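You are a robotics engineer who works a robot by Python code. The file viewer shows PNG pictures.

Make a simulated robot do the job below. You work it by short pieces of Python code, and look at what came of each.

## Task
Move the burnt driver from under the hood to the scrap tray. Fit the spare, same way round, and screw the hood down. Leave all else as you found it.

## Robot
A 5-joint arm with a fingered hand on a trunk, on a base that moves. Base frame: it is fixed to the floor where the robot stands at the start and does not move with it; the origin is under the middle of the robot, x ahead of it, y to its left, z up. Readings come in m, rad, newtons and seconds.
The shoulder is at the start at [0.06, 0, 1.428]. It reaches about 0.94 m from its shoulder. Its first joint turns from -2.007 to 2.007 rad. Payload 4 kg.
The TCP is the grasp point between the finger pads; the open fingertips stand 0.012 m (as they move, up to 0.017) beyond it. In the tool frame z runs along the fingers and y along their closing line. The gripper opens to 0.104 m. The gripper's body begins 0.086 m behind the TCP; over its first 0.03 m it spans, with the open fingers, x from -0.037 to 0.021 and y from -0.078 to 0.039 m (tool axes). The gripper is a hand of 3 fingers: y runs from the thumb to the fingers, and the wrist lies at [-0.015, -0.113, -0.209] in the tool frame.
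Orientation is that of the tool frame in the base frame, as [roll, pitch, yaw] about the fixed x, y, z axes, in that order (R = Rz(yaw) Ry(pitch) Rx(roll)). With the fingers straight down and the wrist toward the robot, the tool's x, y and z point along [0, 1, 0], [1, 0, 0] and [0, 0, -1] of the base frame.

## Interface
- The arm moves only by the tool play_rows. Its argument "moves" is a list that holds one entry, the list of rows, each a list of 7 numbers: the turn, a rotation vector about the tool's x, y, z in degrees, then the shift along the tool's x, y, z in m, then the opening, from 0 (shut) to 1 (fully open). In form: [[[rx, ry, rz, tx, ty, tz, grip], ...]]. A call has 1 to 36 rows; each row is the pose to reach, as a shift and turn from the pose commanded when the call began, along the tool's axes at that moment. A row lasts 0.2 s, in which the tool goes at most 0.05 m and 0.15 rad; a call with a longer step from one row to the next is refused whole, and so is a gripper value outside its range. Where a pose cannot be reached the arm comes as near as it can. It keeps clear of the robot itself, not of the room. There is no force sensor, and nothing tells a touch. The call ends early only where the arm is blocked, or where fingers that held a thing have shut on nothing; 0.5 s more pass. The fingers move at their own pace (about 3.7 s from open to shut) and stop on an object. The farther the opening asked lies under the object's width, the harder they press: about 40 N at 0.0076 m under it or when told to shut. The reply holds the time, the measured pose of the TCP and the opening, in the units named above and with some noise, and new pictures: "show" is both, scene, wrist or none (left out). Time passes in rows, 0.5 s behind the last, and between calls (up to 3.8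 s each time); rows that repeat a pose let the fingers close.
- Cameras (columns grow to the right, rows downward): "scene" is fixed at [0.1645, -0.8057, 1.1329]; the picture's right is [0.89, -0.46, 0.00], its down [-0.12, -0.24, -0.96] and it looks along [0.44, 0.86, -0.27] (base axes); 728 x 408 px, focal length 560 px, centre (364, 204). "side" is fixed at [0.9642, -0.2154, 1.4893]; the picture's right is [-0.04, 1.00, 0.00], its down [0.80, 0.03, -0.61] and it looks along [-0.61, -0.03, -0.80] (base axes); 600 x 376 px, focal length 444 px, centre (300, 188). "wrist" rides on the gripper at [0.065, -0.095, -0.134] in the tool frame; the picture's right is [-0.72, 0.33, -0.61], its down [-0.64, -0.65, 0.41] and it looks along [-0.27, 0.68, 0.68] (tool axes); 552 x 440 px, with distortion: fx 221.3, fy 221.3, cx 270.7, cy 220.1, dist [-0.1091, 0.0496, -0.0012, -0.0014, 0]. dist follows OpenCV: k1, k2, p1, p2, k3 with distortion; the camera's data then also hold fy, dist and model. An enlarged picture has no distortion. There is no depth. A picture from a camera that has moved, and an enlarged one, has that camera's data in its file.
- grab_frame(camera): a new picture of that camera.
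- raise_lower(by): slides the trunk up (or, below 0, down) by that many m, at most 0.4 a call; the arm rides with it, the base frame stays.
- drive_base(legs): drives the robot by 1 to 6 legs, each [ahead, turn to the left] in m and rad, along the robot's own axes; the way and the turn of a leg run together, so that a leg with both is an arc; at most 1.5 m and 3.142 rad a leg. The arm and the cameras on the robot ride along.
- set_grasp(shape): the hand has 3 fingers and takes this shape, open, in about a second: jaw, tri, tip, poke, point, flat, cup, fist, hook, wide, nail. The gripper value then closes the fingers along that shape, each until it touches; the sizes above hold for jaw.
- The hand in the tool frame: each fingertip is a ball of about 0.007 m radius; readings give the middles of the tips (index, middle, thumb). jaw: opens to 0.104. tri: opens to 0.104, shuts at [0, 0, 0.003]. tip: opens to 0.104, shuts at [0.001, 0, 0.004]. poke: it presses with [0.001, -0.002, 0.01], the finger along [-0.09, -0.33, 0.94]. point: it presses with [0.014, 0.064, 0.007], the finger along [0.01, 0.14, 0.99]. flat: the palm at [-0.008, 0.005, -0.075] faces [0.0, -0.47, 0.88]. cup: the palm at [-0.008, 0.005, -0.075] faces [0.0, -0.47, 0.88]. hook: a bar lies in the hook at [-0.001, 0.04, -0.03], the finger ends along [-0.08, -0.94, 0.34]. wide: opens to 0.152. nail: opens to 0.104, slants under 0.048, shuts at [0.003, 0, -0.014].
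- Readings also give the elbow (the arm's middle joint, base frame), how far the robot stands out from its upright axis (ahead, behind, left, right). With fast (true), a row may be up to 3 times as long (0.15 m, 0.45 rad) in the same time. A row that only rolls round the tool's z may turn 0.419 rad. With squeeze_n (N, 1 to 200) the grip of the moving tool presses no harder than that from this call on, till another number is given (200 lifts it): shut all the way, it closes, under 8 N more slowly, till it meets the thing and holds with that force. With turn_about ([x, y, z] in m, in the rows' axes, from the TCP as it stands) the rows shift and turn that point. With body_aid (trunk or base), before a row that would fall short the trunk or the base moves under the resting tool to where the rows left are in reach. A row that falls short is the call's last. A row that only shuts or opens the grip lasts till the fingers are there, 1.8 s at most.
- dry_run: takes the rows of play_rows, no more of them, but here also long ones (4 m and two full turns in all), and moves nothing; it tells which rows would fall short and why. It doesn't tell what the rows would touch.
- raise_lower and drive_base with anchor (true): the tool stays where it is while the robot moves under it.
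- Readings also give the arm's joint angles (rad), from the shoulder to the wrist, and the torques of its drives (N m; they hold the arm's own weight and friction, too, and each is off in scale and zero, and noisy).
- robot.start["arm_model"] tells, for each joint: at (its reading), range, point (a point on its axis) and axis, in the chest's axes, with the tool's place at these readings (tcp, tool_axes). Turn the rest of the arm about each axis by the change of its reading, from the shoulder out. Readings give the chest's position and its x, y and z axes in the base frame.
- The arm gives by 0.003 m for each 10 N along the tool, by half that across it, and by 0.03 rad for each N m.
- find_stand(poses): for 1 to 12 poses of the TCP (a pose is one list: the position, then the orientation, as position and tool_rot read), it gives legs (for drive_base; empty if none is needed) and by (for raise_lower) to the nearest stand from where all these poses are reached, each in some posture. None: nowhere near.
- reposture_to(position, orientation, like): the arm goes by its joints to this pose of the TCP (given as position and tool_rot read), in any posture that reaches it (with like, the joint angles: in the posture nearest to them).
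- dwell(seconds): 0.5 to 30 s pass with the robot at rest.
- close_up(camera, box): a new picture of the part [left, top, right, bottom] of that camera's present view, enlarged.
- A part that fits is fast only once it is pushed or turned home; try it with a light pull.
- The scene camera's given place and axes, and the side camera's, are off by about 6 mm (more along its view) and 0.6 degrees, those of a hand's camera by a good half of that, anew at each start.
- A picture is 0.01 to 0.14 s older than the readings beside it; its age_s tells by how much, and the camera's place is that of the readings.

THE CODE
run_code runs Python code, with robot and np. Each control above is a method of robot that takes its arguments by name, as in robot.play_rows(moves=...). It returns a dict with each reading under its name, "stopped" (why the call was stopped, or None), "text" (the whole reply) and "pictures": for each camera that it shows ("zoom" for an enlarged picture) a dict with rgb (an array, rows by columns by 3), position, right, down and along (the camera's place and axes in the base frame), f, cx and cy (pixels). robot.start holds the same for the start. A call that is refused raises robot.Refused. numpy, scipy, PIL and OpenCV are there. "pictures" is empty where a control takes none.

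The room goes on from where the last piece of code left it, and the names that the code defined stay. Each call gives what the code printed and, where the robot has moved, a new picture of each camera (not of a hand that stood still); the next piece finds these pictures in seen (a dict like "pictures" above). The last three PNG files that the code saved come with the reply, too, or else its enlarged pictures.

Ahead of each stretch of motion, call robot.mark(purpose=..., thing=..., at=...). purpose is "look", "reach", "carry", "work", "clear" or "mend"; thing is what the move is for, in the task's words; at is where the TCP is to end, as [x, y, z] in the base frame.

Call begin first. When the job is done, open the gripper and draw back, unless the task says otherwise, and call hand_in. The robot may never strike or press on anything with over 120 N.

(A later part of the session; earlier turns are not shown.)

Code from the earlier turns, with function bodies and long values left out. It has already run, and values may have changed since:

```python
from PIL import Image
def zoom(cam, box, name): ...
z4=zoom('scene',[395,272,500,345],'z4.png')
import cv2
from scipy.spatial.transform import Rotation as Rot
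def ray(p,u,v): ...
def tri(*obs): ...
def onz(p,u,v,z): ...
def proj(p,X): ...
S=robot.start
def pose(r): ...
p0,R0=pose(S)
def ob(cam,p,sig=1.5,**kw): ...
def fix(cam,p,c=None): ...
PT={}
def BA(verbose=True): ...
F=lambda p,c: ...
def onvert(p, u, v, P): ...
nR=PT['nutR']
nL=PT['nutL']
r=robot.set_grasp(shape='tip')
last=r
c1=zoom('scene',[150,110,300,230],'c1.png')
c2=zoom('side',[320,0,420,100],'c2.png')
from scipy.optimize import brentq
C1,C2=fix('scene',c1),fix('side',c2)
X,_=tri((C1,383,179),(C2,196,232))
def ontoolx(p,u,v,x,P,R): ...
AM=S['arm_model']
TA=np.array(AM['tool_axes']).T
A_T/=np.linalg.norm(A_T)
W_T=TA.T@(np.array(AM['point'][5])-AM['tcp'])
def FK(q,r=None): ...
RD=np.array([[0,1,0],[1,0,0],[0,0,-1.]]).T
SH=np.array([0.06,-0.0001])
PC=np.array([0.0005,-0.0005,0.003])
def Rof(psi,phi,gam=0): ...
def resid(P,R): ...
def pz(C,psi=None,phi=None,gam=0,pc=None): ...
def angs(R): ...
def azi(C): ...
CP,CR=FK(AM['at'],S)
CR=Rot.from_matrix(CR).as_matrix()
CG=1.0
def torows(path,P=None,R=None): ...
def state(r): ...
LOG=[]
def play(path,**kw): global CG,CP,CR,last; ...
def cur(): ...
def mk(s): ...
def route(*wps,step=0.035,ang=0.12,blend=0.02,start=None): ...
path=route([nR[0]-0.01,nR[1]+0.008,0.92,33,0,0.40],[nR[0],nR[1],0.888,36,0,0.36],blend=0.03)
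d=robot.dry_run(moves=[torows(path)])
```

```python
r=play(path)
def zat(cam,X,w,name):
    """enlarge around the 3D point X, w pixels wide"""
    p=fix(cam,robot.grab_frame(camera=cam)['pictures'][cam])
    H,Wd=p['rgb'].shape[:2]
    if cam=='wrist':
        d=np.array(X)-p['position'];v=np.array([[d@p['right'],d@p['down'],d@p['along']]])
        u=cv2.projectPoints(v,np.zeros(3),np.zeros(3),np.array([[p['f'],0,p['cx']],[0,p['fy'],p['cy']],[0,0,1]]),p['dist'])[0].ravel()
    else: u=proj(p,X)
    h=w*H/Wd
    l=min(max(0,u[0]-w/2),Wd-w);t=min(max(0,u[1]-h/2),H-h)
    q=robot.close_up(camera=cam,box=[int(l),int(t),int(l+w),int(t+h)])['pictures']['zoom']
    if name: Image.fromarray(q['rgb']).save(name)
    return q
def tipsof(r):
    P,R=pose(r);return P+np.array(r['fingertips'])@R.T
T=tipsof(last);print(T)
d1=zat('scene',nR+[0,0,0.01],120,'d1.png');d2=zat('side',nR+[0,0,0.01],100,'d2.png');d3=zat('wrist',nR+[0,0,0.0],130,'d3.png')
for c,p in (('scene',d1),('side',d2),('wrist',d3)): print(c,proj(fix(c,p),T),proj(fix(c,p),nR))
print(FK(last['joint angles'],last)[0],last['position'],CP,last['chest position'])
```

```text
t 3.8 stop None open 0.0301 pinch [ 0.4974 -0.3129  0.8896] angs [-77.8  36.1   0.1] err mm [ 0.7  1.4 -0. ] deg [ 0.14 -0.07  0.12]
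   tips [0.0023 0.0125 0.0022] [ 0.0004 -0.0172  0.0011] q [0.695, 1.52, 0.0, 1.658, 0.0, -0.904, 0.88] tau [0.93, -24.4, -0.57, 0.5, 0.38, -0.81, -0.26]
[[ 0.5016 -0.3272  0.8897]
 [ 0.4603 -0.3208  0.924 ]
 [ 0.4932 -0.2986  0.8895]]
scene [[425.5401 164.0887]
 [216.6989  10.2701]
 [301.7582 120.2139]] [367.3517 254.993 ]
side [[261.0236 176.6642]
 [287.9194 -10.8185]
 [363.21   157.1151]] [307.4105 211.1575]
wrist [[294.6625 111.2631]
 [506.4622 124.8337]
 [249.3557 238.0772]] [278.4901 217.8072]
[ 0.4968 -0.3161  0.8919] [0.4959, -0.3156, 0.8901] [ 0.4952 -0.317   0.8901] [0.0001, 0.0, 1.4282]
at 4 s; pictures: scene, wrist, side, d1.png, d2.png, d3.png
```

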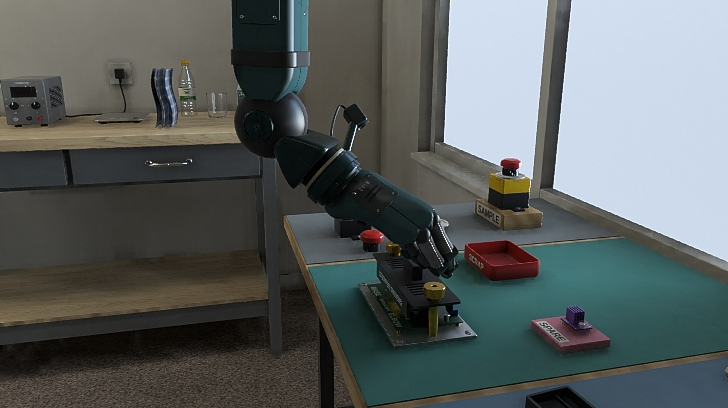

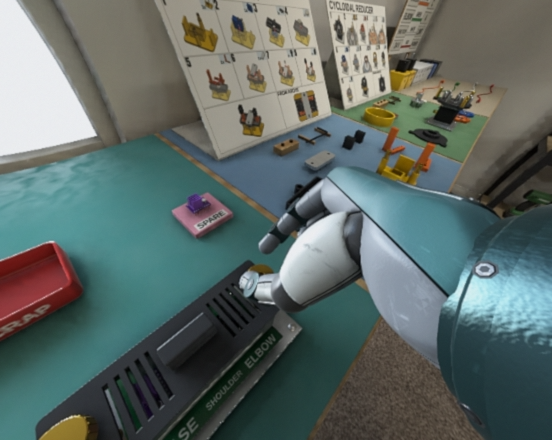

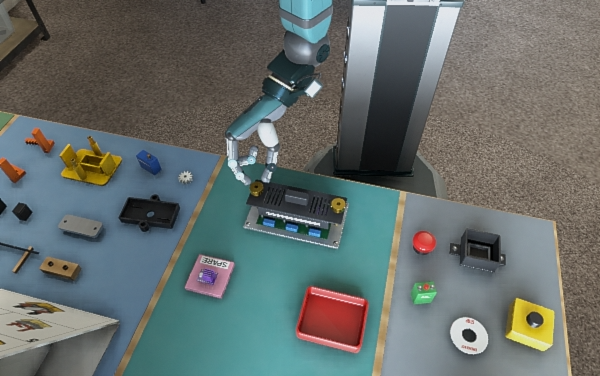

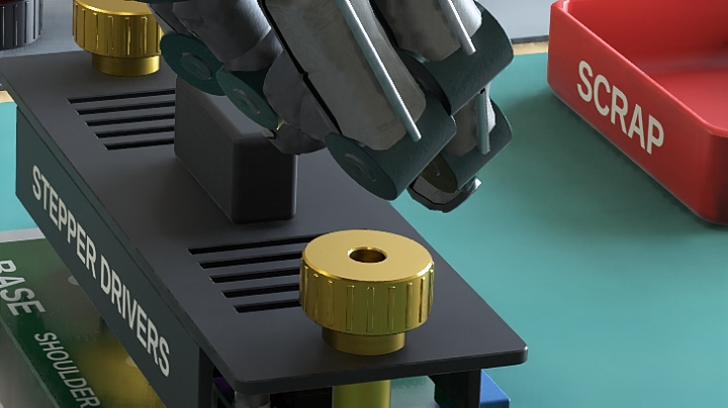

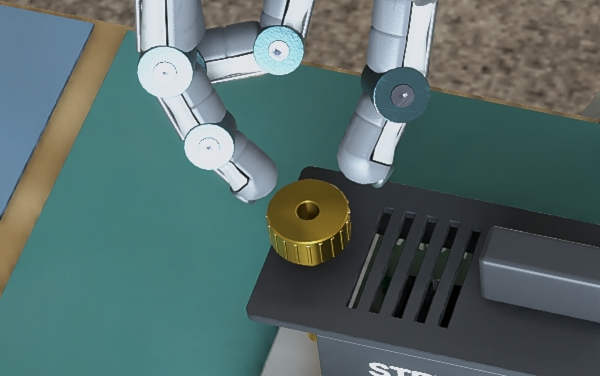

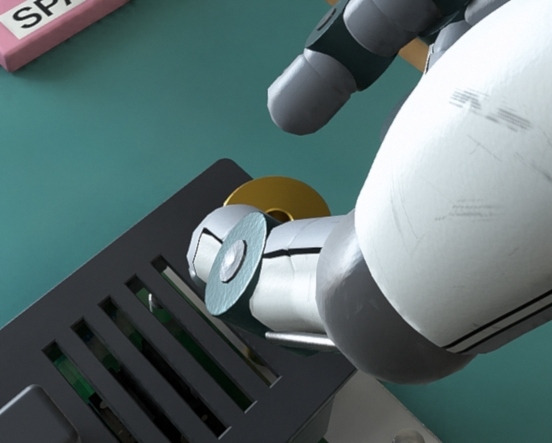

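```python
D1,D2,D3=fix('scene',d1),fix('side',d2),fix('wrist',d3)
ti=tri((D2,252,176),(D1,438,170));tt=tri((D2,363,159),(D1,300,118));print(ti,tt,(ti[0]+tt[0])/2)
print(tri((D2,252,176),(D3,300,102)),tri((D2,363,159),(D3,238,250)))
print(proj(D3,PT['hFR']),proj(D3,PT['foNL']))
e1=zat('wrist',PT['trim'],100,'e1.png');e2=zat('wrist',(nR+nL)/2-[0,0,0.03],300,'e2.png')
for n in ['foNL','foNR','foFR']: print(n,proj(fix('wrist',e1),PT[n]))
for n in ['hFR','hNR','hFL','rivNR','plNR']: print(n,proj(fix('wrist',e2),PT[n]))
e3=zat('side',nR+[0,0,0.015],50,'e3.png');print(proj(fix('side',e3),T))
```

```text
(array([ 0.5019, -0.33  ,  0.8898]), [0.0004, 0.0004]) (array([ 0.4935, -0.2983,  0.8896]), [0.0005, 0.0005]) [ 0.4977 -0.3142  0.8897]
(array([ 0.5018, -0.3296,  0.89  ]), [0.0001, 0.0001]) (array([ 0.4937, -0.2975,  0.8884]), [0.0014, 0.0014])
[224.9107 152.0218] [ 7.4552 56.5687]
foNL [239.9448 417.8605]
foNR [439.2968 297.6856]
foFR [303.5252 189.2113]
hFR [374.7781 102.6604]
hNR [451.829  169.4465]
hFL [  2.0614 394.4935]
rivNR [452.8634 225.0661]
plNR [471.7815 227.5933]
[[ 223.7337  189.2524]
 [ 276.4035 -177.8936]
 [ 423.8446  150.9695]]
at 4 s; pictures: e1.png, e2.png, e3.png
```

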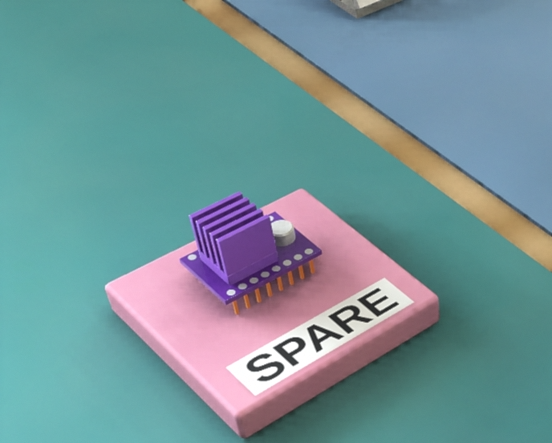

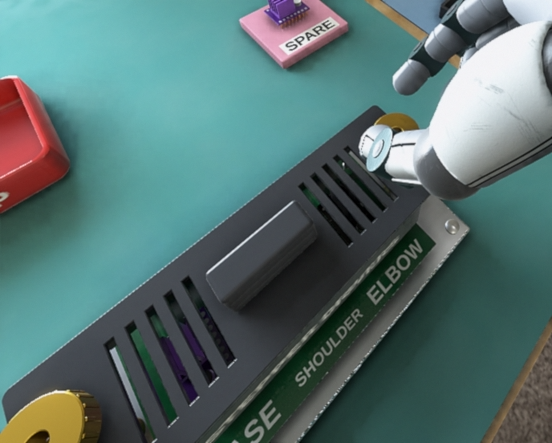

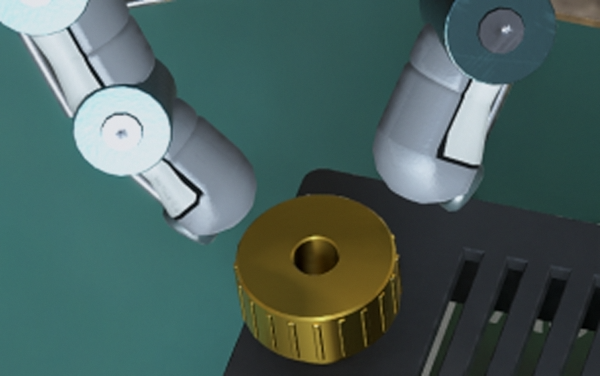

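```python
PC=np.array([0.0012,-0.001,0.0017])
CP=np.array(last['position'])
GZ=0.8635
path=[mk([nR[0],nR[1],z,36,0,g]) for z,g in [(0.887,0.44),(0.883,0.5),(0.877,0.5),(0.869,0.5),(GZ,0.5)]]
r=play(path,squeeze_n=20)
d1=zat('scene',nR,90,'d1.png');d2=zat('side',nR,70,'d2.png');d3=zat('wrist',nR,110,'d3.png')
T=tipsof(last)
for c,p in (('scene',d1),('side',d2),('wrist',d3)): print(c,proj(fix(c,p),T[[0,2]]).ravel(),proj(fix(c,p),np.array([nR[0],nR[1],GZ])))
```

```text
t 5.3 stop None open 0.0512 pinch [ 0.498  -0.3184  0.8614] angs [-77.9  35.9   0.2] err mm [ 0.8 -1.8 -0.1] deg [0.14 0.16 0.05]
   tips [-0.0003  0.0337  0.0038] [ 0.0001 -0.0345  0.0027] q [0.698, 1.602, 0.0, 1.567, 0.0, -0.894, 0.876] tau [0.61, -24.53, -0.56, 0.34, 0.38, -0.8, -0.23]
scene [563.0671 343.9261 212.5106 176.1834] [367.3413 237.6754]
side [128.7415 242.6562 455.5437 192.683 ] [303.8332 208.9709]
wrist [347.132   90.2885 196.5399 418.3006] [278.1224 237.7463]
at 5 s; pictures: scene, wrist, side, d1.png, d2.png, d3.png
```

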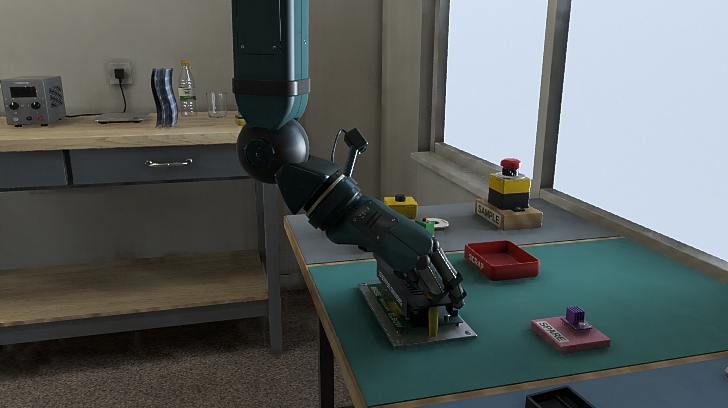

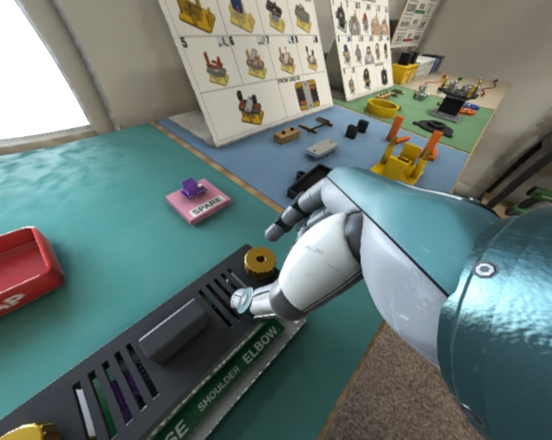

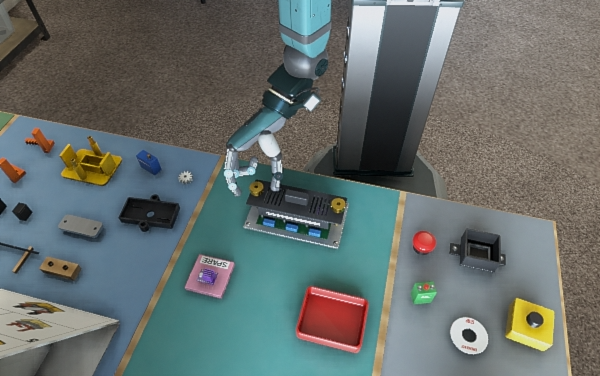

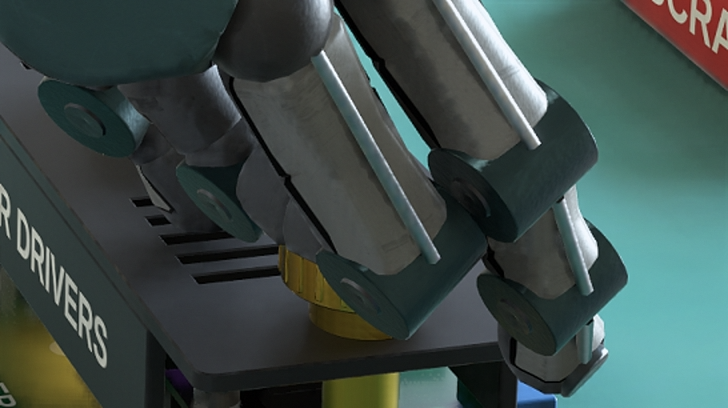

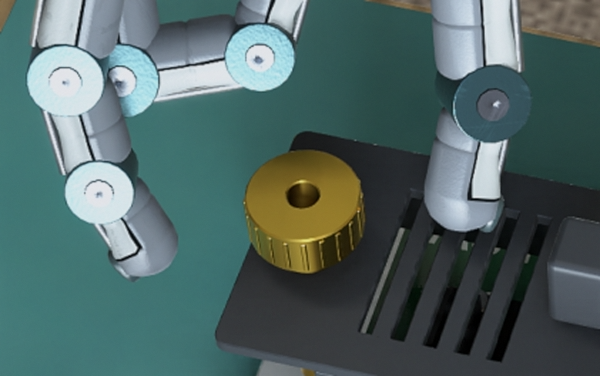

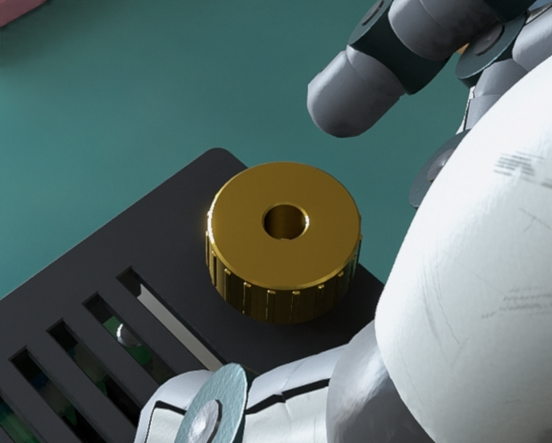

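```python
D1,D2,D3=fix('scene',d1),fix('side',d2),fix('wrist',d3)
ti=tri((D2,143,241),(D1,556,352));print(ti,tri((D2,143,241),(D3,345,100)))
tt=tri((D2,461,196),(D1,195,182));print(tt,(ti[0]+tt[0])/2)
print(T)
print('nut by wrist',onz(D3,286,221,nR[2]),tri((D3,286,221),(D2,303,194)),nR)
print(FK(last['joint angles'],last)[0],last['position'],CP)
```

```text
(array([ 0.5046, -0.3497,  0.8594]), [0.001, 0.001]) (array([ 0.5045, -0.3491,  0.8607]), [0.0003, 0.0003])
(array([ 0.4894, -0.2836,  0.8604]), [0.0008, 0.0008]) [ 0.497  -0.3167  0.8599]
[[ 0.5053 -0.3517  0.8607]
 [ 0.4614 -0.3238  0.8969]
 [ 0.4907 -0.2851  0.8621]]
nut by wrist [ 0.4964 -0.3166  0.8682] (array([ 0.4965, -0.3163,  0.868 ]), [0.0004, 0.0004]) [ 0.4972 -0.316   0.8682]
[ 0.4958 -0.3177  0.8638] [0.4963, -0.3192, 0.8641] [ 0.4955 -0.3174  0.8642]
at 5 s; pictures: none, as the robot has not moved
```

```python
CP=CP+np.array([0,-0.0006,-0.0007])
r=play([mk([nR[0],nR[1],GZ,36,0,0.3]),mk([nR[0],nR[1],GZ,36,0,0.12])],squeeze_n=20)
def look(X,ws=(90,70,110)):
    global d1,d2,d3,D1,D2,D3,T
    d1=zat('scene',X,ws[0],'d1.png');d2=zat('side',X,ws[1],'d2.png');d3=zat('wrist',X,ws[2],'d3.png')
    D1,D2,D3=fix('scene',d1),fix('side',d2),fix('wrist',d3)
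    T=tipsof(last)
    for c,p in (('scene',D1),('side',D2),('wrist',D3)): print(c,'tips',proj(p,T[[0,2]]).ravel().round(0),'X',proj(p,np.array(X)).round(1))
look(nR)
```

```text
t 7.2 stop None open 0.0224 pinch [ 0.4963 -0.3168  0.8629] angs [-77.9  35.9   0.2] err mm [-1.5 -1.1 -0.1] deg [0.14 0.16 0.05]
   tips [0.0027 0.015  0.0027] [ 0.0001 -0.0174  0.0022] q [0.7, 1.6, 0.0, 1.569, 0.0, -0.894, 0.876] tau [0.3, -26.91, -0.51, -1.73, 0.36, -1.34, -0.01]
scene tips [455. 277. 277. 213.] X [368.5 207.2]
side tips [223. 220. 378. 193.] X [302.  195.4]
wrist tips [315. 159. 256. 325.] X [281.  218.7]
at 7 s; pictures: scene, wrist, side, d1.png, d2.png, d3.png
```

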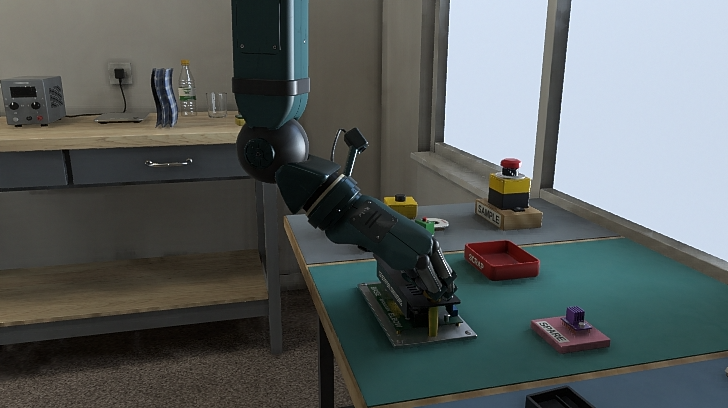

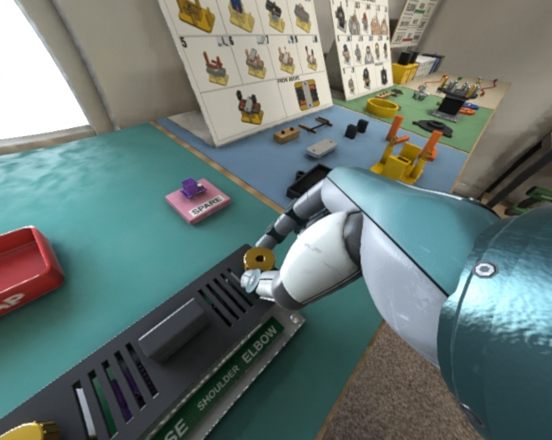

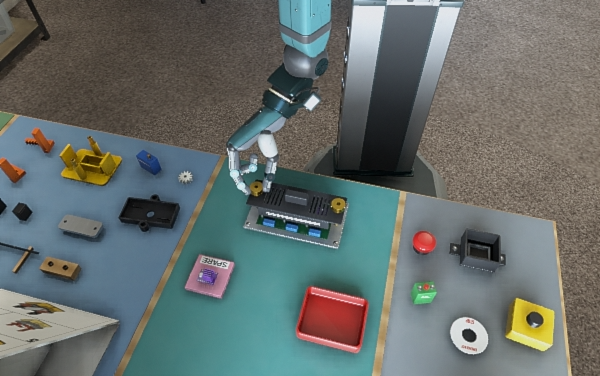

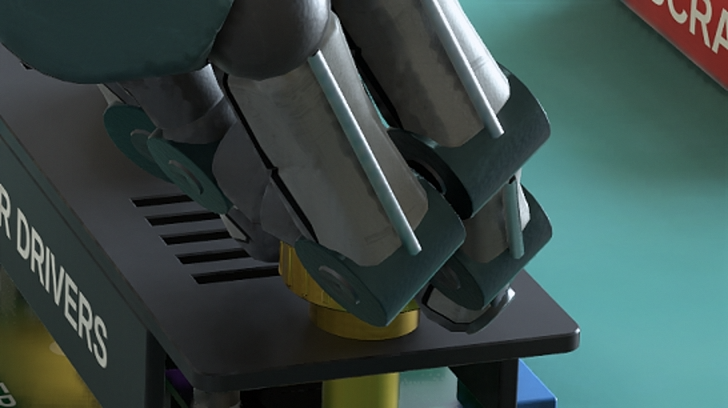

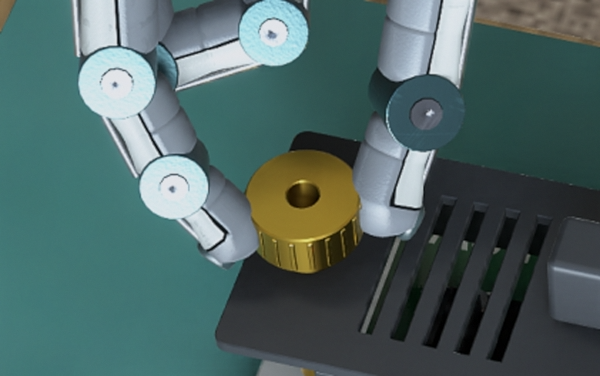

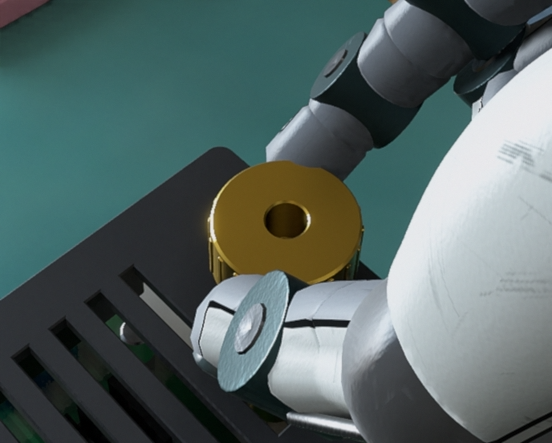

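```python
robot.mark(purpose='work',thing='right thumb nut: unscrew',at=[float(nR[0]),float(nR[1]),GZ])
path=route([nR[0],nR[1],GZ+0.001,-36,0,0.12],ang=0.13);print(len(path))
r=play(path)
look(nR)
```

```text
16
t 11.0 stop None open 0.0222 pinch [ 0.496  -0.3151  0.863 ] angs [  4.  -36.1  -0. ] err mm [-1.  -0.1  0.3] deg [-0.09 -0.03 -0.07]
   tips [0.0027 0.015  0.0027] [ 0.0034 -0.0173  0.0024] q [0.593, 1.546, 0.0, 1.583, 0.0, -0.857, -0.881] tau [0.2, -24.26, -0.55, 0.12, 0.39, -0.54, -0.08]
scene tips [448. 216. 262. 264.] X [368.5 207.2]
side tips [305. 268. 313. 144.] X [302.  195.4]
wrist tips [279. 145. 202. 302.] X [276.6 220.3]
at 11 s; pictures: scene, wrist, side, d1.png, d2.png, d3.png
```

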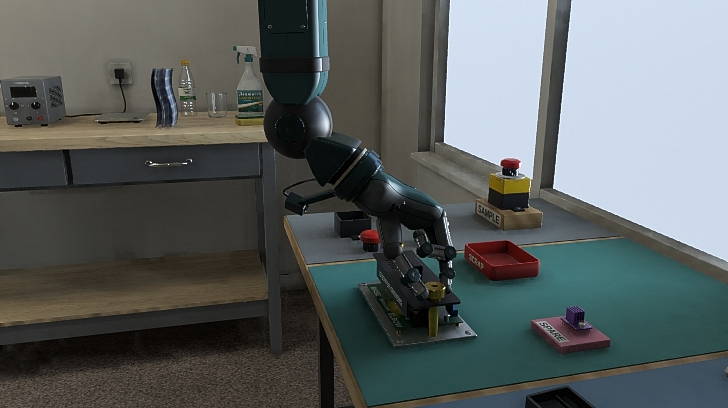

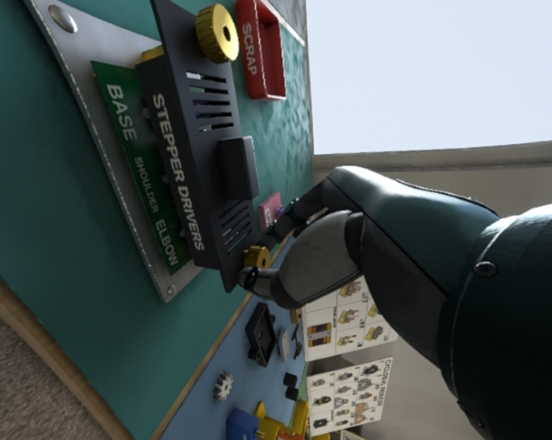

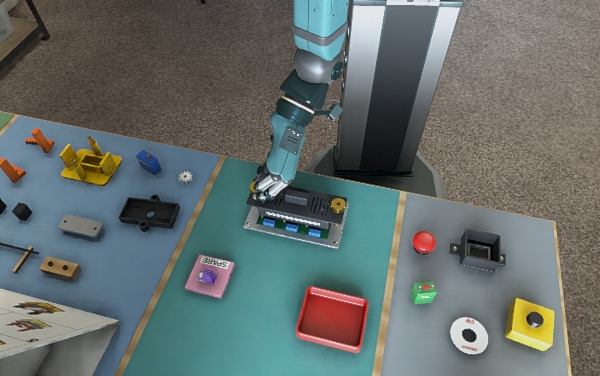

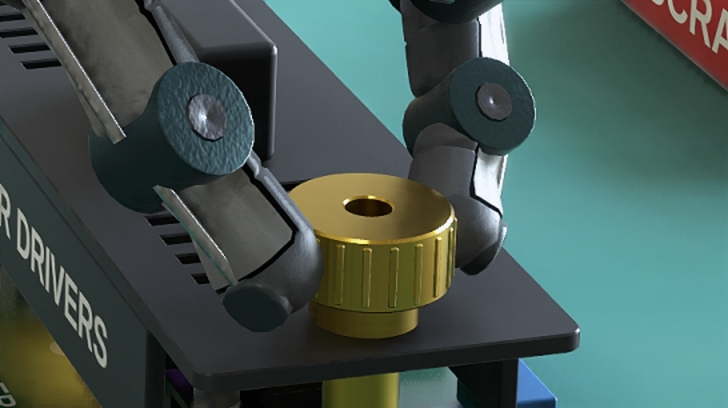

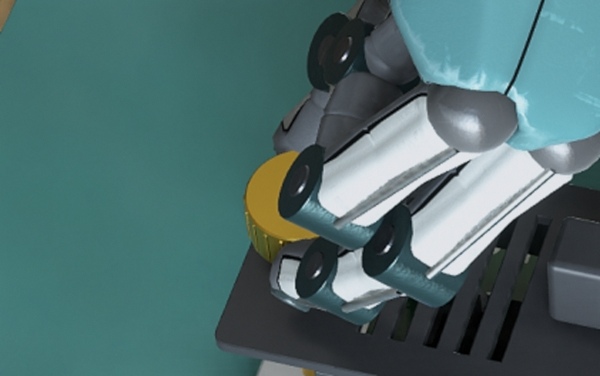

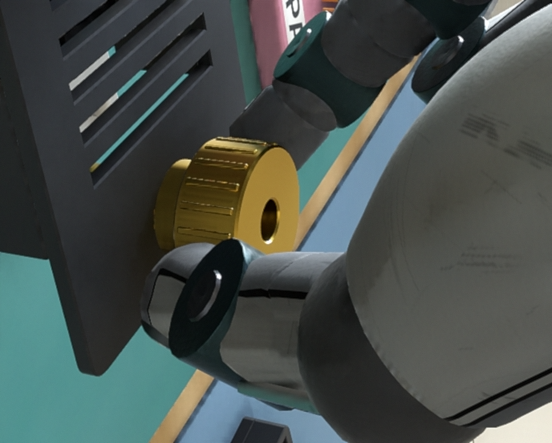

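```python
def rewarp(p,X,scale=8000,size=(300,300),cam='scene'):
    """resample a zoom picture at focal length 'scale', centred on the 3D point X"""
    q=fix(cam,p);u=proj(q,np.array(X));k=p['f']/scale
    M=np.array([[k,0,u[0]-k*size[0]/2],[0,k,u[1]-k*size[1]/2]])
    return cv2.warpAffine(p['rgb'],M,size,flags=cv2.INTER_CUBIC|cv2.WARP_INVERSE_MAP)
def rise(p,ref,X):
    A=rewarp(ref,X,size=(400,400));B=rewarp(p,X,size=(400,400))
    g=lambda I:cv2.GaussianBlur(I[...,0].astype(np.float32),(0,0),1.5)
    m=cv2.matchTemplate(g(B),g(A)[170:230,145:255],cv2.TM_CCOEFF_NORMED);j,i=np.unravel_index(m.argmax(),m.shape)
    sub=lambda a,b,c:0.5*(a-c)/(a-2*b+c)
    dy=j-170+sub(*m[j-1:j+2,i]);dx=i-145+sub(*m[j,i-1:i+2])
    q=fix('scene',p);k=8000/p['f'];s=(proj(q,X+[0,0,0.001])-proj(q,X))*k
    return round(float(dy/s[1]),2),round(float((dx-dy/s[1]*s[0])/abs(s[1])),2),round(float(m.max()),2)
print('rise mm, side mm, match',rise(d1,z4,nR))
Image.fromarray(np.hstack([rewarp(z4,nR-[0,0,.007],size=(400,400)),rewarp(d1,nR-[0,0,.007],size=(400,400))])).save('cmp.png')
```

```text
rise mm, side mm, match (0.18, -0.02, 0.92)
at 11 s; pictures: cmp.png
```

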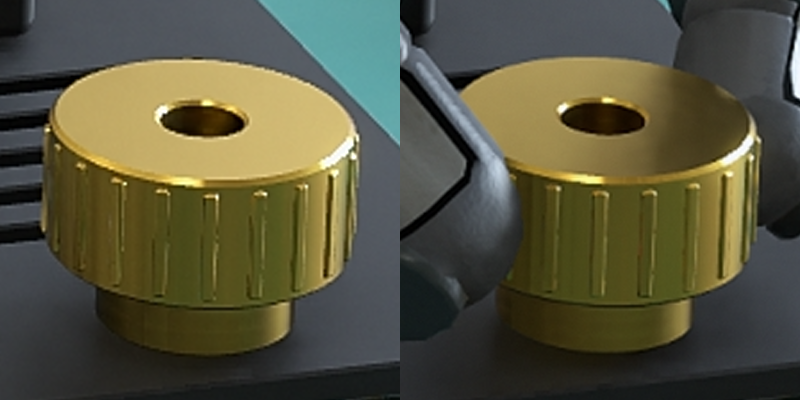

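```python
TH=np.array([0.0001,-0.0345,0.0027])
def orb(N,a,Re,z,g=0.5):
    """thumb tip at angle a (deg, 0 = robot's side) and radius Re from the nut's axis"""
    t=np.radians(azi(N)+180+a)
    return (*pz([N[0]+Re*np.cos(t),N[1]+Re*np.sin(t),z],phi=0,pc=TH),g)
def asw(q):
    a=angs(q[1]);return np.r_[q[0]+q[1]@PC,a[1],a[2],q[2]]
end=asw(orb(nR,-10,0.0225,0.8655))
s=cur();s[5]=0.36
path=[mk(s)]+route(end,start=s,ang=0.13)
# fingers open in the first rows, before the hand shifts
path=[(p,R,max(g,0.5 if i>0 else 0.36)) for i,(p,R,g) in enumerate(path)]
print(len(path));r=play(path)
look(nR,(90,70,50))
```

```text
10
t 14.0 stop None open 0.0512 pinch [ 0.51   -0.3215  0.8657] angs [-37.   -0.1   0.4] err mm [ 1.1 -1.   0.9] deg [0.18 0.34 0.1 ]
   tips [0.0006 0.0335 0.0042] [-0.0003 -0.034   0.0027] q [0.649, 1.482, 0.0, 1.484, 0.0, -0.464, -0.003] tau [0.65, -25.97, -0.53, -1.29, 0.38, -0.5, -0.15]
scene tips [708. 245. 226. 199.] X [368.5 207.2]
side tips [157. 360. 379. 147.] X [302.  195.4]
wrist tips [ 434. -267.  122.  465.] X [284.2 220. ]
at 14 s; pictures: scene, wrist, side, d1.png, d2.png, d3.png
```

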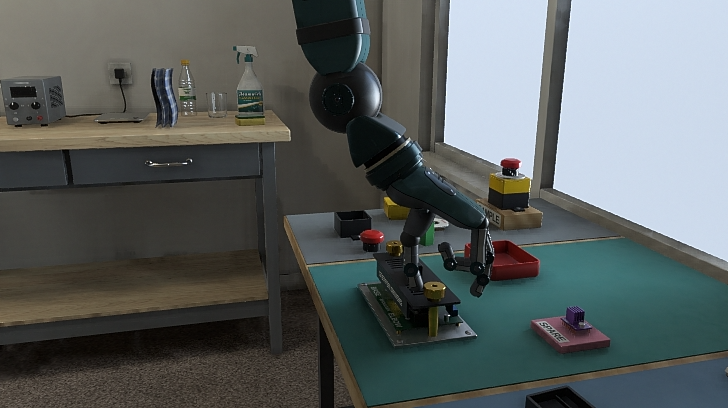

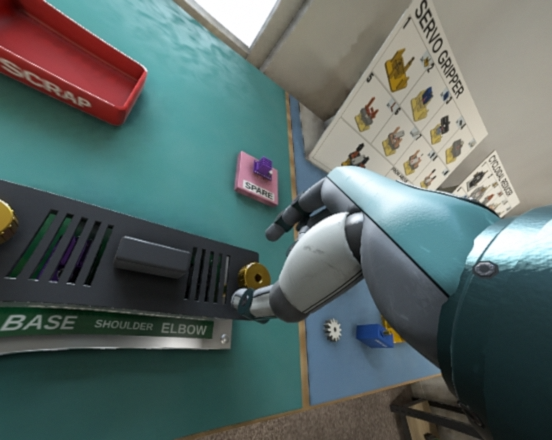

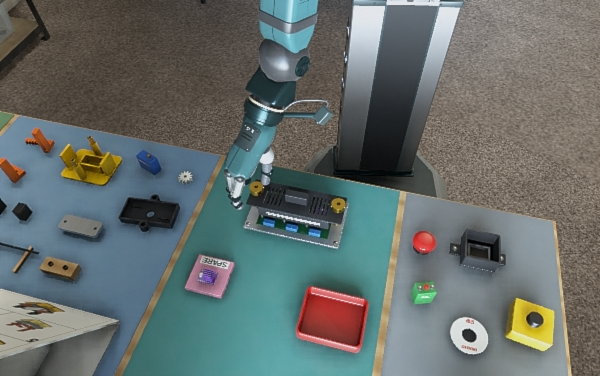

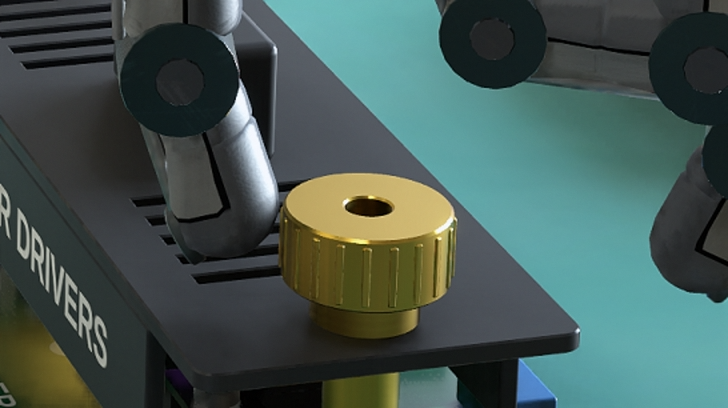

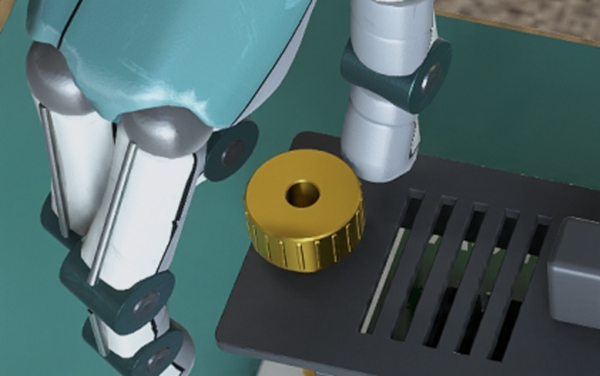

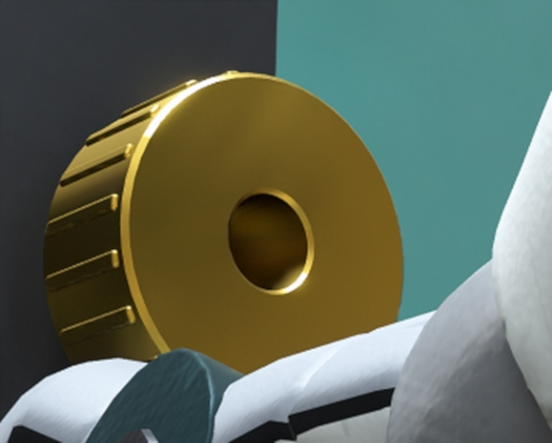

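```python
def spin(N,a0,a1,z0,z1,Re=0.0175,da=20,g=0.5):
    n=int(round(abs(a1-a0)/da));out=[]
    for a,z in zip(np.linspace(a0,a1,n+1)[1:],np.linspace(z0,z1,n+1)[1:]):
        out.append(orb(N,a,Re+0.0012*max(0,-np.cos(np.radians(a)))**2,z,g))
    return out
r=play(spin(nR,-10,350,0.8650,0.8655))
look(nR,(90,70,50))
print('rise',rise(d1,z4,nR))
def wcmd(p,r=None,P=None,R=None):
    """wrist picture re-posed from the noisy reading to the commanded pose"""
    Pm,Rm=pose(last if r is None else r);P=CP if P is None else P;R=CR if R is None else R
    M=R@Rm.T;q=dict(p);q['position']=P+M@(p['position']-Pm)
    for k in ('right','down','along'): q[k]=M@p[k]
    return q
print(proj(fix('wrist',wcmd(d3)),nR))
```

```text
t 17.9 stop None open 0.0531 pinch [ 0.5106 -0.3228  0.8645] angs [-37.1  -0.1   0.2] err mm [-1.3  0.6 -0.2] deg [0.03 0.23 0.07]
   tips [0.0006 0.0335 0.0042] [ 0.0002 -0.0356  0.0028] q [0.649, 1.487, 0.0, 1.473, 0.0, -0.463, -0.002] tau [0.71, -25.41, -0.46, -1.29, 0.35, -0.57, -0.23]
scene tips [723. 255. 229. 208.] X [368.5 207.2]
side tips [147. 367. 376. 151.] X [302.  195.4]
wrist tips [ 439. -272.  111.  475.] X [278.3 227.2]
rise (0.25, 0.03, 0.98)
[273.2102 247.0625]
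at 18 s; pictures: scene, wrist, side, d1.png, d2.png, d3.png
```

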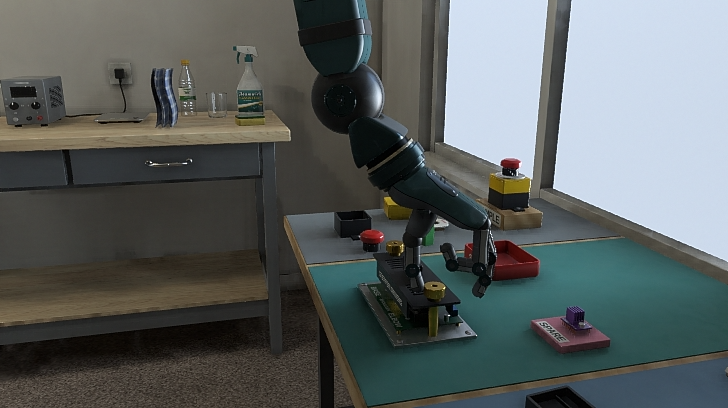

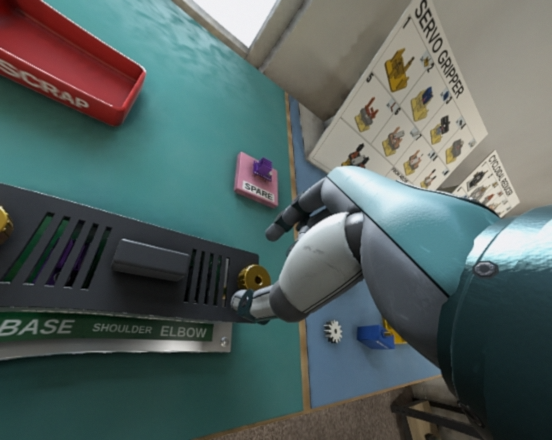

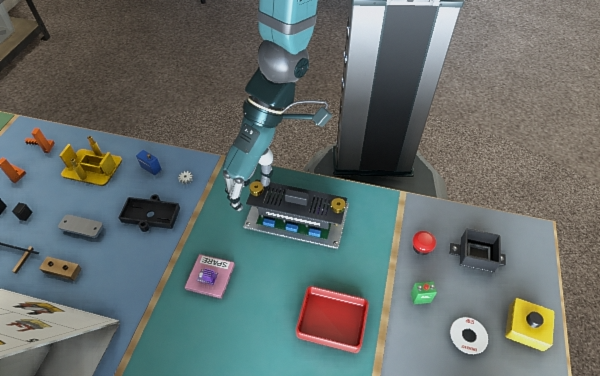

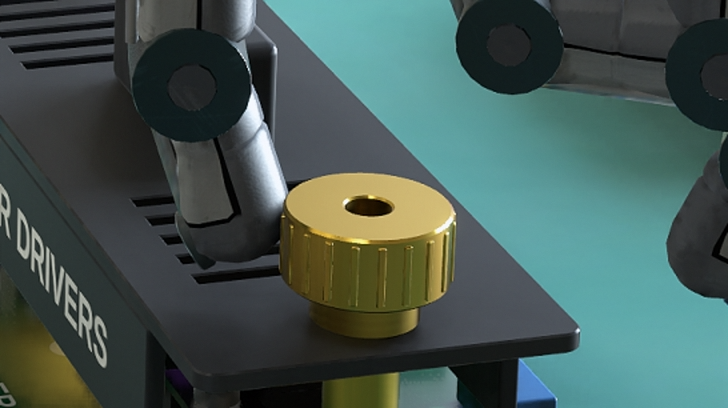

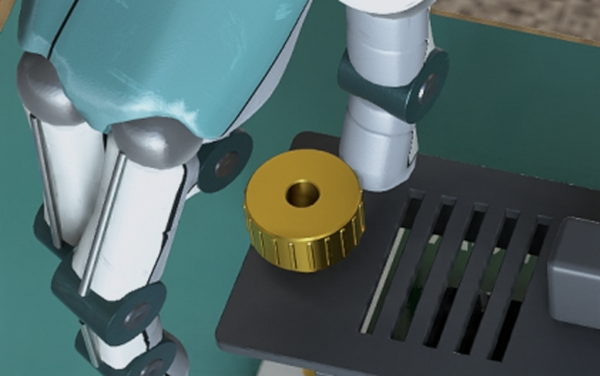

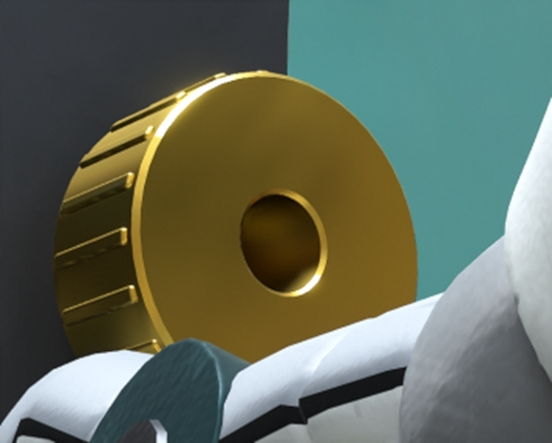

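```python
prev=d1
r=play(spin(nR,-10,350,0.8655,0.866,Re=0.013))
look(nR,(90,70,50))
print('rise',rise(d1,z4,nR))
print(proj(fix('wrist',wcmd(d3)),nR))
```

```text
t 22.0 stop None open 0.0561 pinch [ 0.5112 -0.3275  0.8659] angs [-37.4   0.   -0.1] err mm [-1.6 -0.5  0.7] deg [-0.09 -0.12 -0.14]
   tips [0.0006 0.0335 0.0042] [-0.0028 -0.0388  0.0027] q [0.651, 1.487, 0.0, 1.461, 0.0, -0.454, 0.002] tau [1.3, -27.67, -0.59, -3.27, 0.37, -1.07, -0.26]
scene tips [760. 253. 238. 214.] X [368.5 207.2]
side tips [121. 373. 354. 141.] X [302.  195.4]
wrist tips [ 496. -327.  184.  493.] X [279.4 224.1]
rise (0.92, 0.06, 0.98)
[294.2023 245.124 ]
at 22 s; pictures: scene, wrist, side, d1.png, d2.png, d3.png
```

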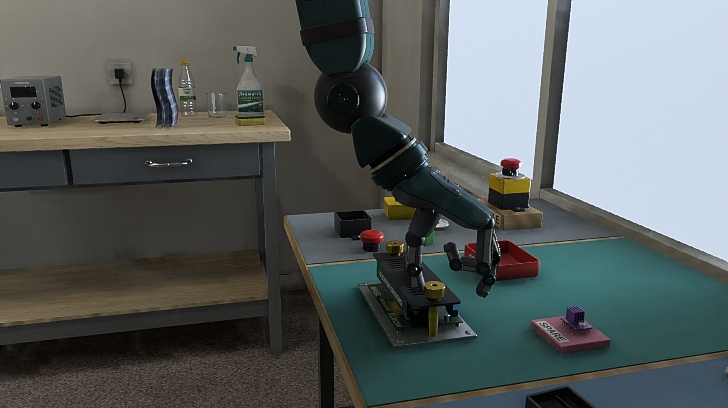

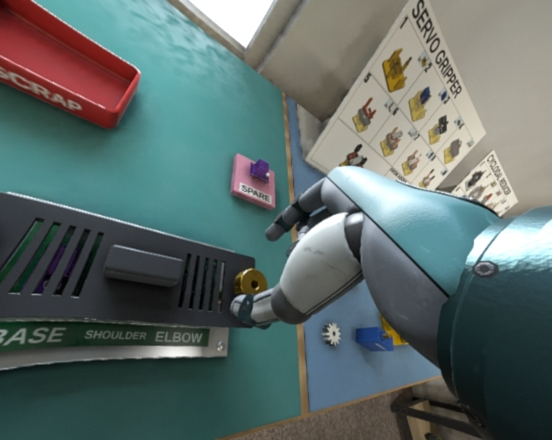

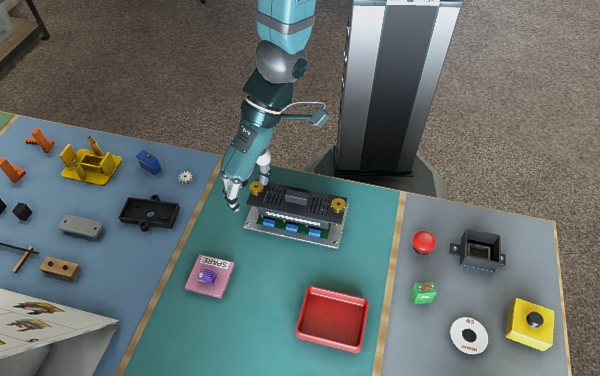

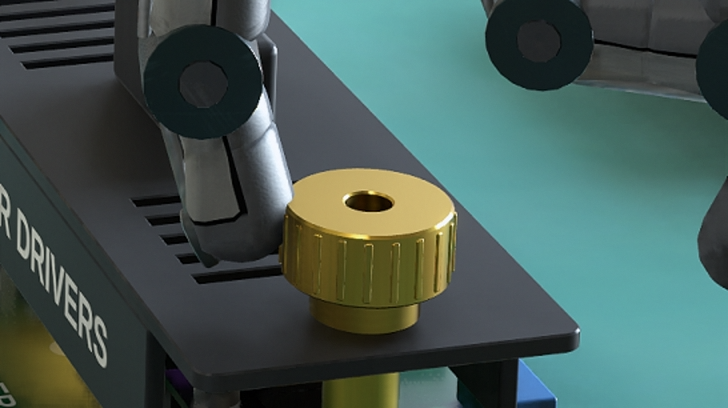

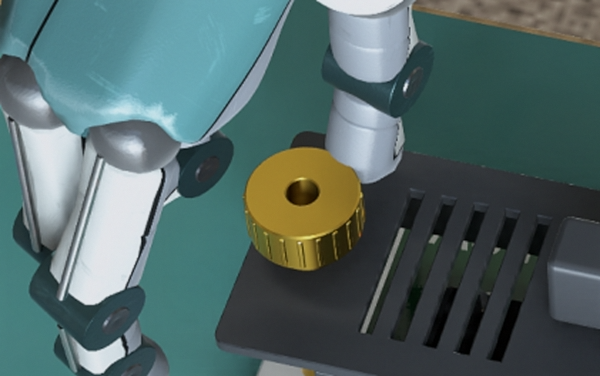

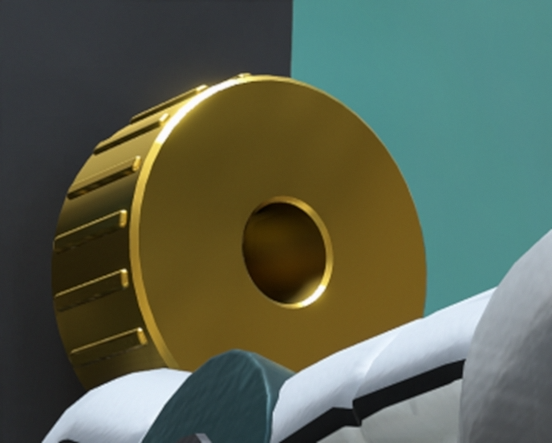

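```python
r=play(spin(nR,-10,350,0.866,0.8668,Re=0.0115))
look(nR,(90,70,50))
print('rise',rise(d1,z4,nR))
```

```text
t 26.1 stop None open 0.056 pinch [ 0.5105 -0.3275  0.8669] angs [-37.3  -0.1   0. ] err mm [-4.   0.8  0.7] deg [-0.07  0.1  -0.  ]
   tips [0.0006 0.0335 0.0042] [-0.0025 -0.0374  0.0024] q [0.653, 1.485, 0.0, 1.459, 0.0, -0.449, -0.002] tau [0.72, -29.5, -0.5, -3.49, 0.36, -1.31, -0.18]
scene tips [750. 250. 239. 207.] X [368.5 207.2]
side tips [124. 366. 352. 137.] X [302.  195.4]
wrist tips [ 511. -311.  206.  490.] X [286.8 223.6]
rise (1.91, 0.06, 0.99)
at 26 s; pictures: scene, wrist, side, d1.png, d2.png, d3.png
```

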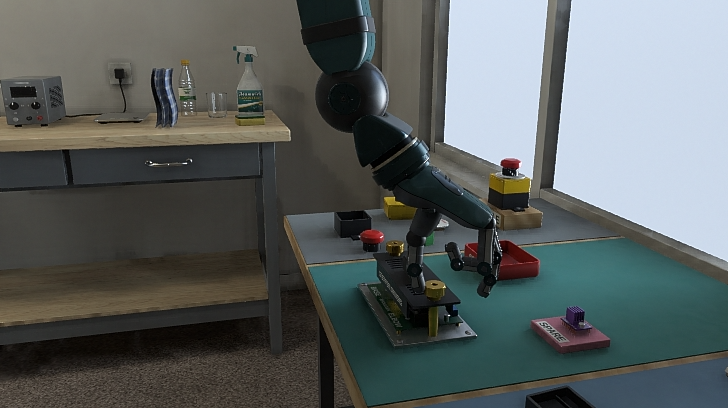

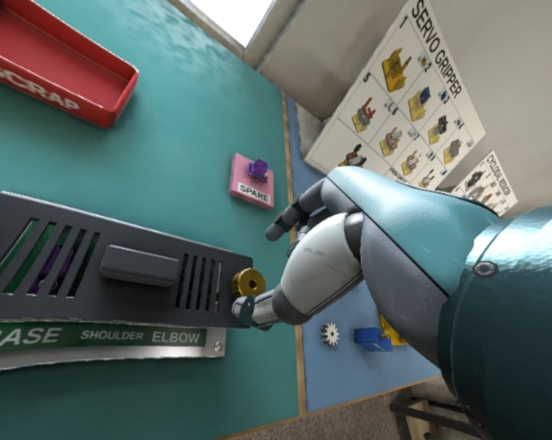

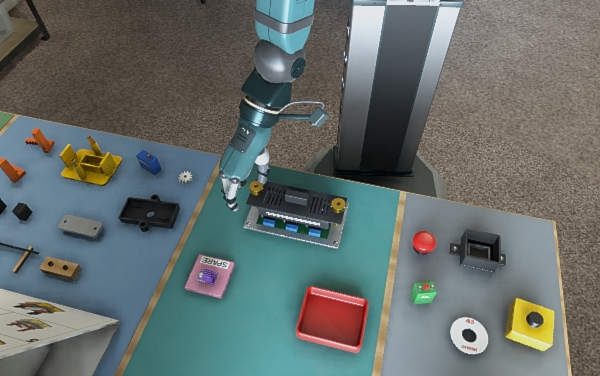

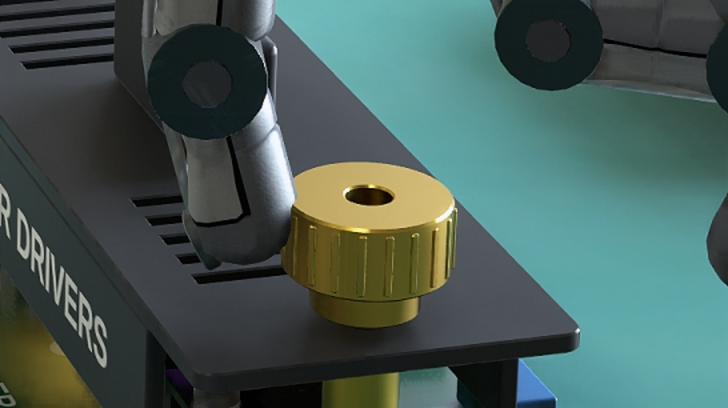

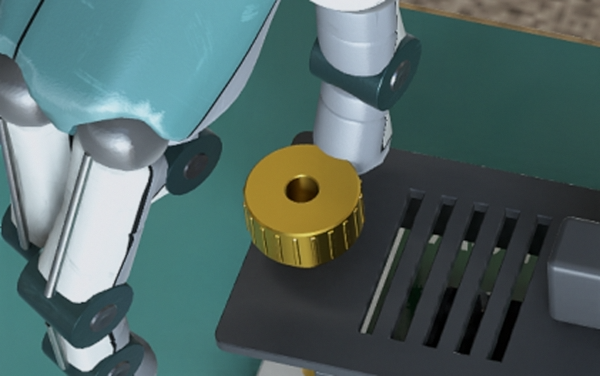

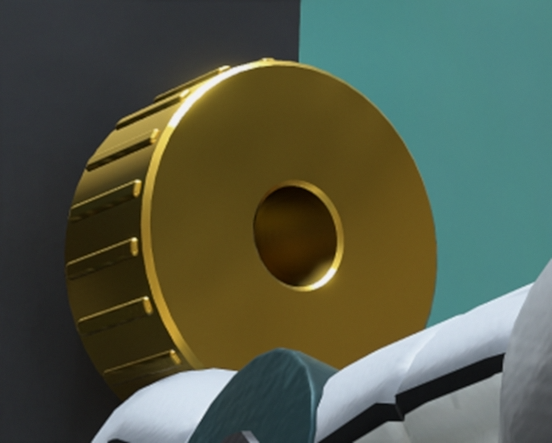

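```python
W0=S['pictures']['wrist']
def wview(P,R): return fix('wrist',wcmd(W0,S,P,R))
def wproj(p,X):
    d=np.array(X)-p['position'];v=np.array([[d@p['right'],d@p['down'],d@p['along']]])
    return cv2.projectPoints(v,np.zeros(3),np.zeros(3),np.array([[p['f'],0,p['cx']],[0,p['fy'],p['cy']],[0,0,1]]),p['dist'])[0].ravel()
def vis(P,R):
    p=wview(P,R);o=[]
    for N in (nL,nR+[0,0,0.002]):
        d=p['position']-N;o.append((wproj(p,N).round(0),round(6.2*d[2]/np.hypot(*d[:2]),1)))
    return o
for ph in range(-30,50,10): print('pinch',ph,vis(*pz([nR[0],nR[1],0.867],phi=ph)))
for Re in (0.012,0.025):
  for a in range(0,360,45): print('orb',Re,a,vis(*orb(nR,a,Re,0.867)[:2]))
f1=zat('side',nL,24,'f1.png');f2=zat('scene',nR-[0,0,0.013],36,'f2.png')
```

```text
pinch -30 [(array([187.,  38.]), np.float64(4.3)), (array([264., 262.]), np.float64(3.4))]
pinch -20 [(array([118.,  62.]), np.float64(6.2)), (array([263., 261.]), np.float64(4.6))]
pinch -10 [(array([ 46., 113.]), np.float64(8.6)), (array([263., 261.]), np.float64(5.9))]
pinch 0 [(array([-14., 194.]), np.float64(10.8)), (array([262., 261.]), np.float64(7.4))]
pinch 10 [(array([-44., 292.]), np.float64(11.7)), (array([262., 260.]), np.float64(8.7))]
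pinch 20 [(array([-42., 381.]), np.float64(11.1)), (array([261., 260.]), np.float64(9.6))]
pinch 30 [(array([-22., 450.]), np.float64(9.9)), (array([261., 260.]), np.float64(9.5))]
pinch 40 [(array([  2., 500.]), np.float64(8.5)), (array([260., 259.]), np.float64(8.6))]
orb 0.012 0 [(array([-119.,  230.]), np.float64(11.9)), (array([252., 285.]), np.float64(8.7))]
orb 0.012 45 [(array([-243.,  230.]), np.float64(10.8)), (array([241., 283.]), np.float64(9.6))]
orb 0.012 90 [(array([-479.,  257.]), np.float64(10.4)), (array([232., 291.]), np.float64(10.6))]
orb 0.012 135 [(array([-655.,  311.]), np.float64(10.7)), (array([231., 305.]), np.float64(11.1))]
orb 0.012 180 [(array([-509.,  330.]), np.float64(11.8)), (array([239., 316.]), np.float64(10.5))]
orb 0.012 225 [(array([-258.,  302.]), np.float64(13.3)), (array([250., 317.]), np.float64(9.5))]
orb 0.012 270 [(array([-122.,  271.]), np.float64(14.2)), (array([258., 308.]), np.float64(8.7))]
orb 0.012 315 [(array([-84., 246.]), np.float64(13.3)), (array([259., 295.]), np.float64(8.4))]
orb 0.025 0 [(array([-45., 207.]), np.float64(11.4)), (array([258., 270.]), np.float64(7.9))]
orb 0.025 45 [(array([-253.,  195.]), np.float64(9.7)), (array([235., 265.]), np.float64(9.4))]
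orb 0.025 90 [(array([-1034.,   244.]), np.float64(9.1)), (array([215., 281.]), np.float64(12.0))]
orb 0.025 135 [(array([-2119.,   488.]), np.float64(9.5)), (array([213., 312.]), np.float64(13.4))]
orb 0.025 180 [(array([-1233.,   517.]), np.float64(11.3)), (array([230., 335.]), np.float64(11.5))]
orb 0.025 225 [(array([-288.,  352.]), np.float64(14.8)), (array([255., 337.]), np.float64(9.2))]
orb 0.025 270 [(array([-45., 279.]), np.float64(17.6)), (array([271., 318.]), np.float64(7.9))]
orb 0.025 315 [(array([ -0., 237.]), np.float64(14.6)), (array([272., 292.]), np.float64(7.4))]
at 26 s; pictures: f1.png, f2.png
```

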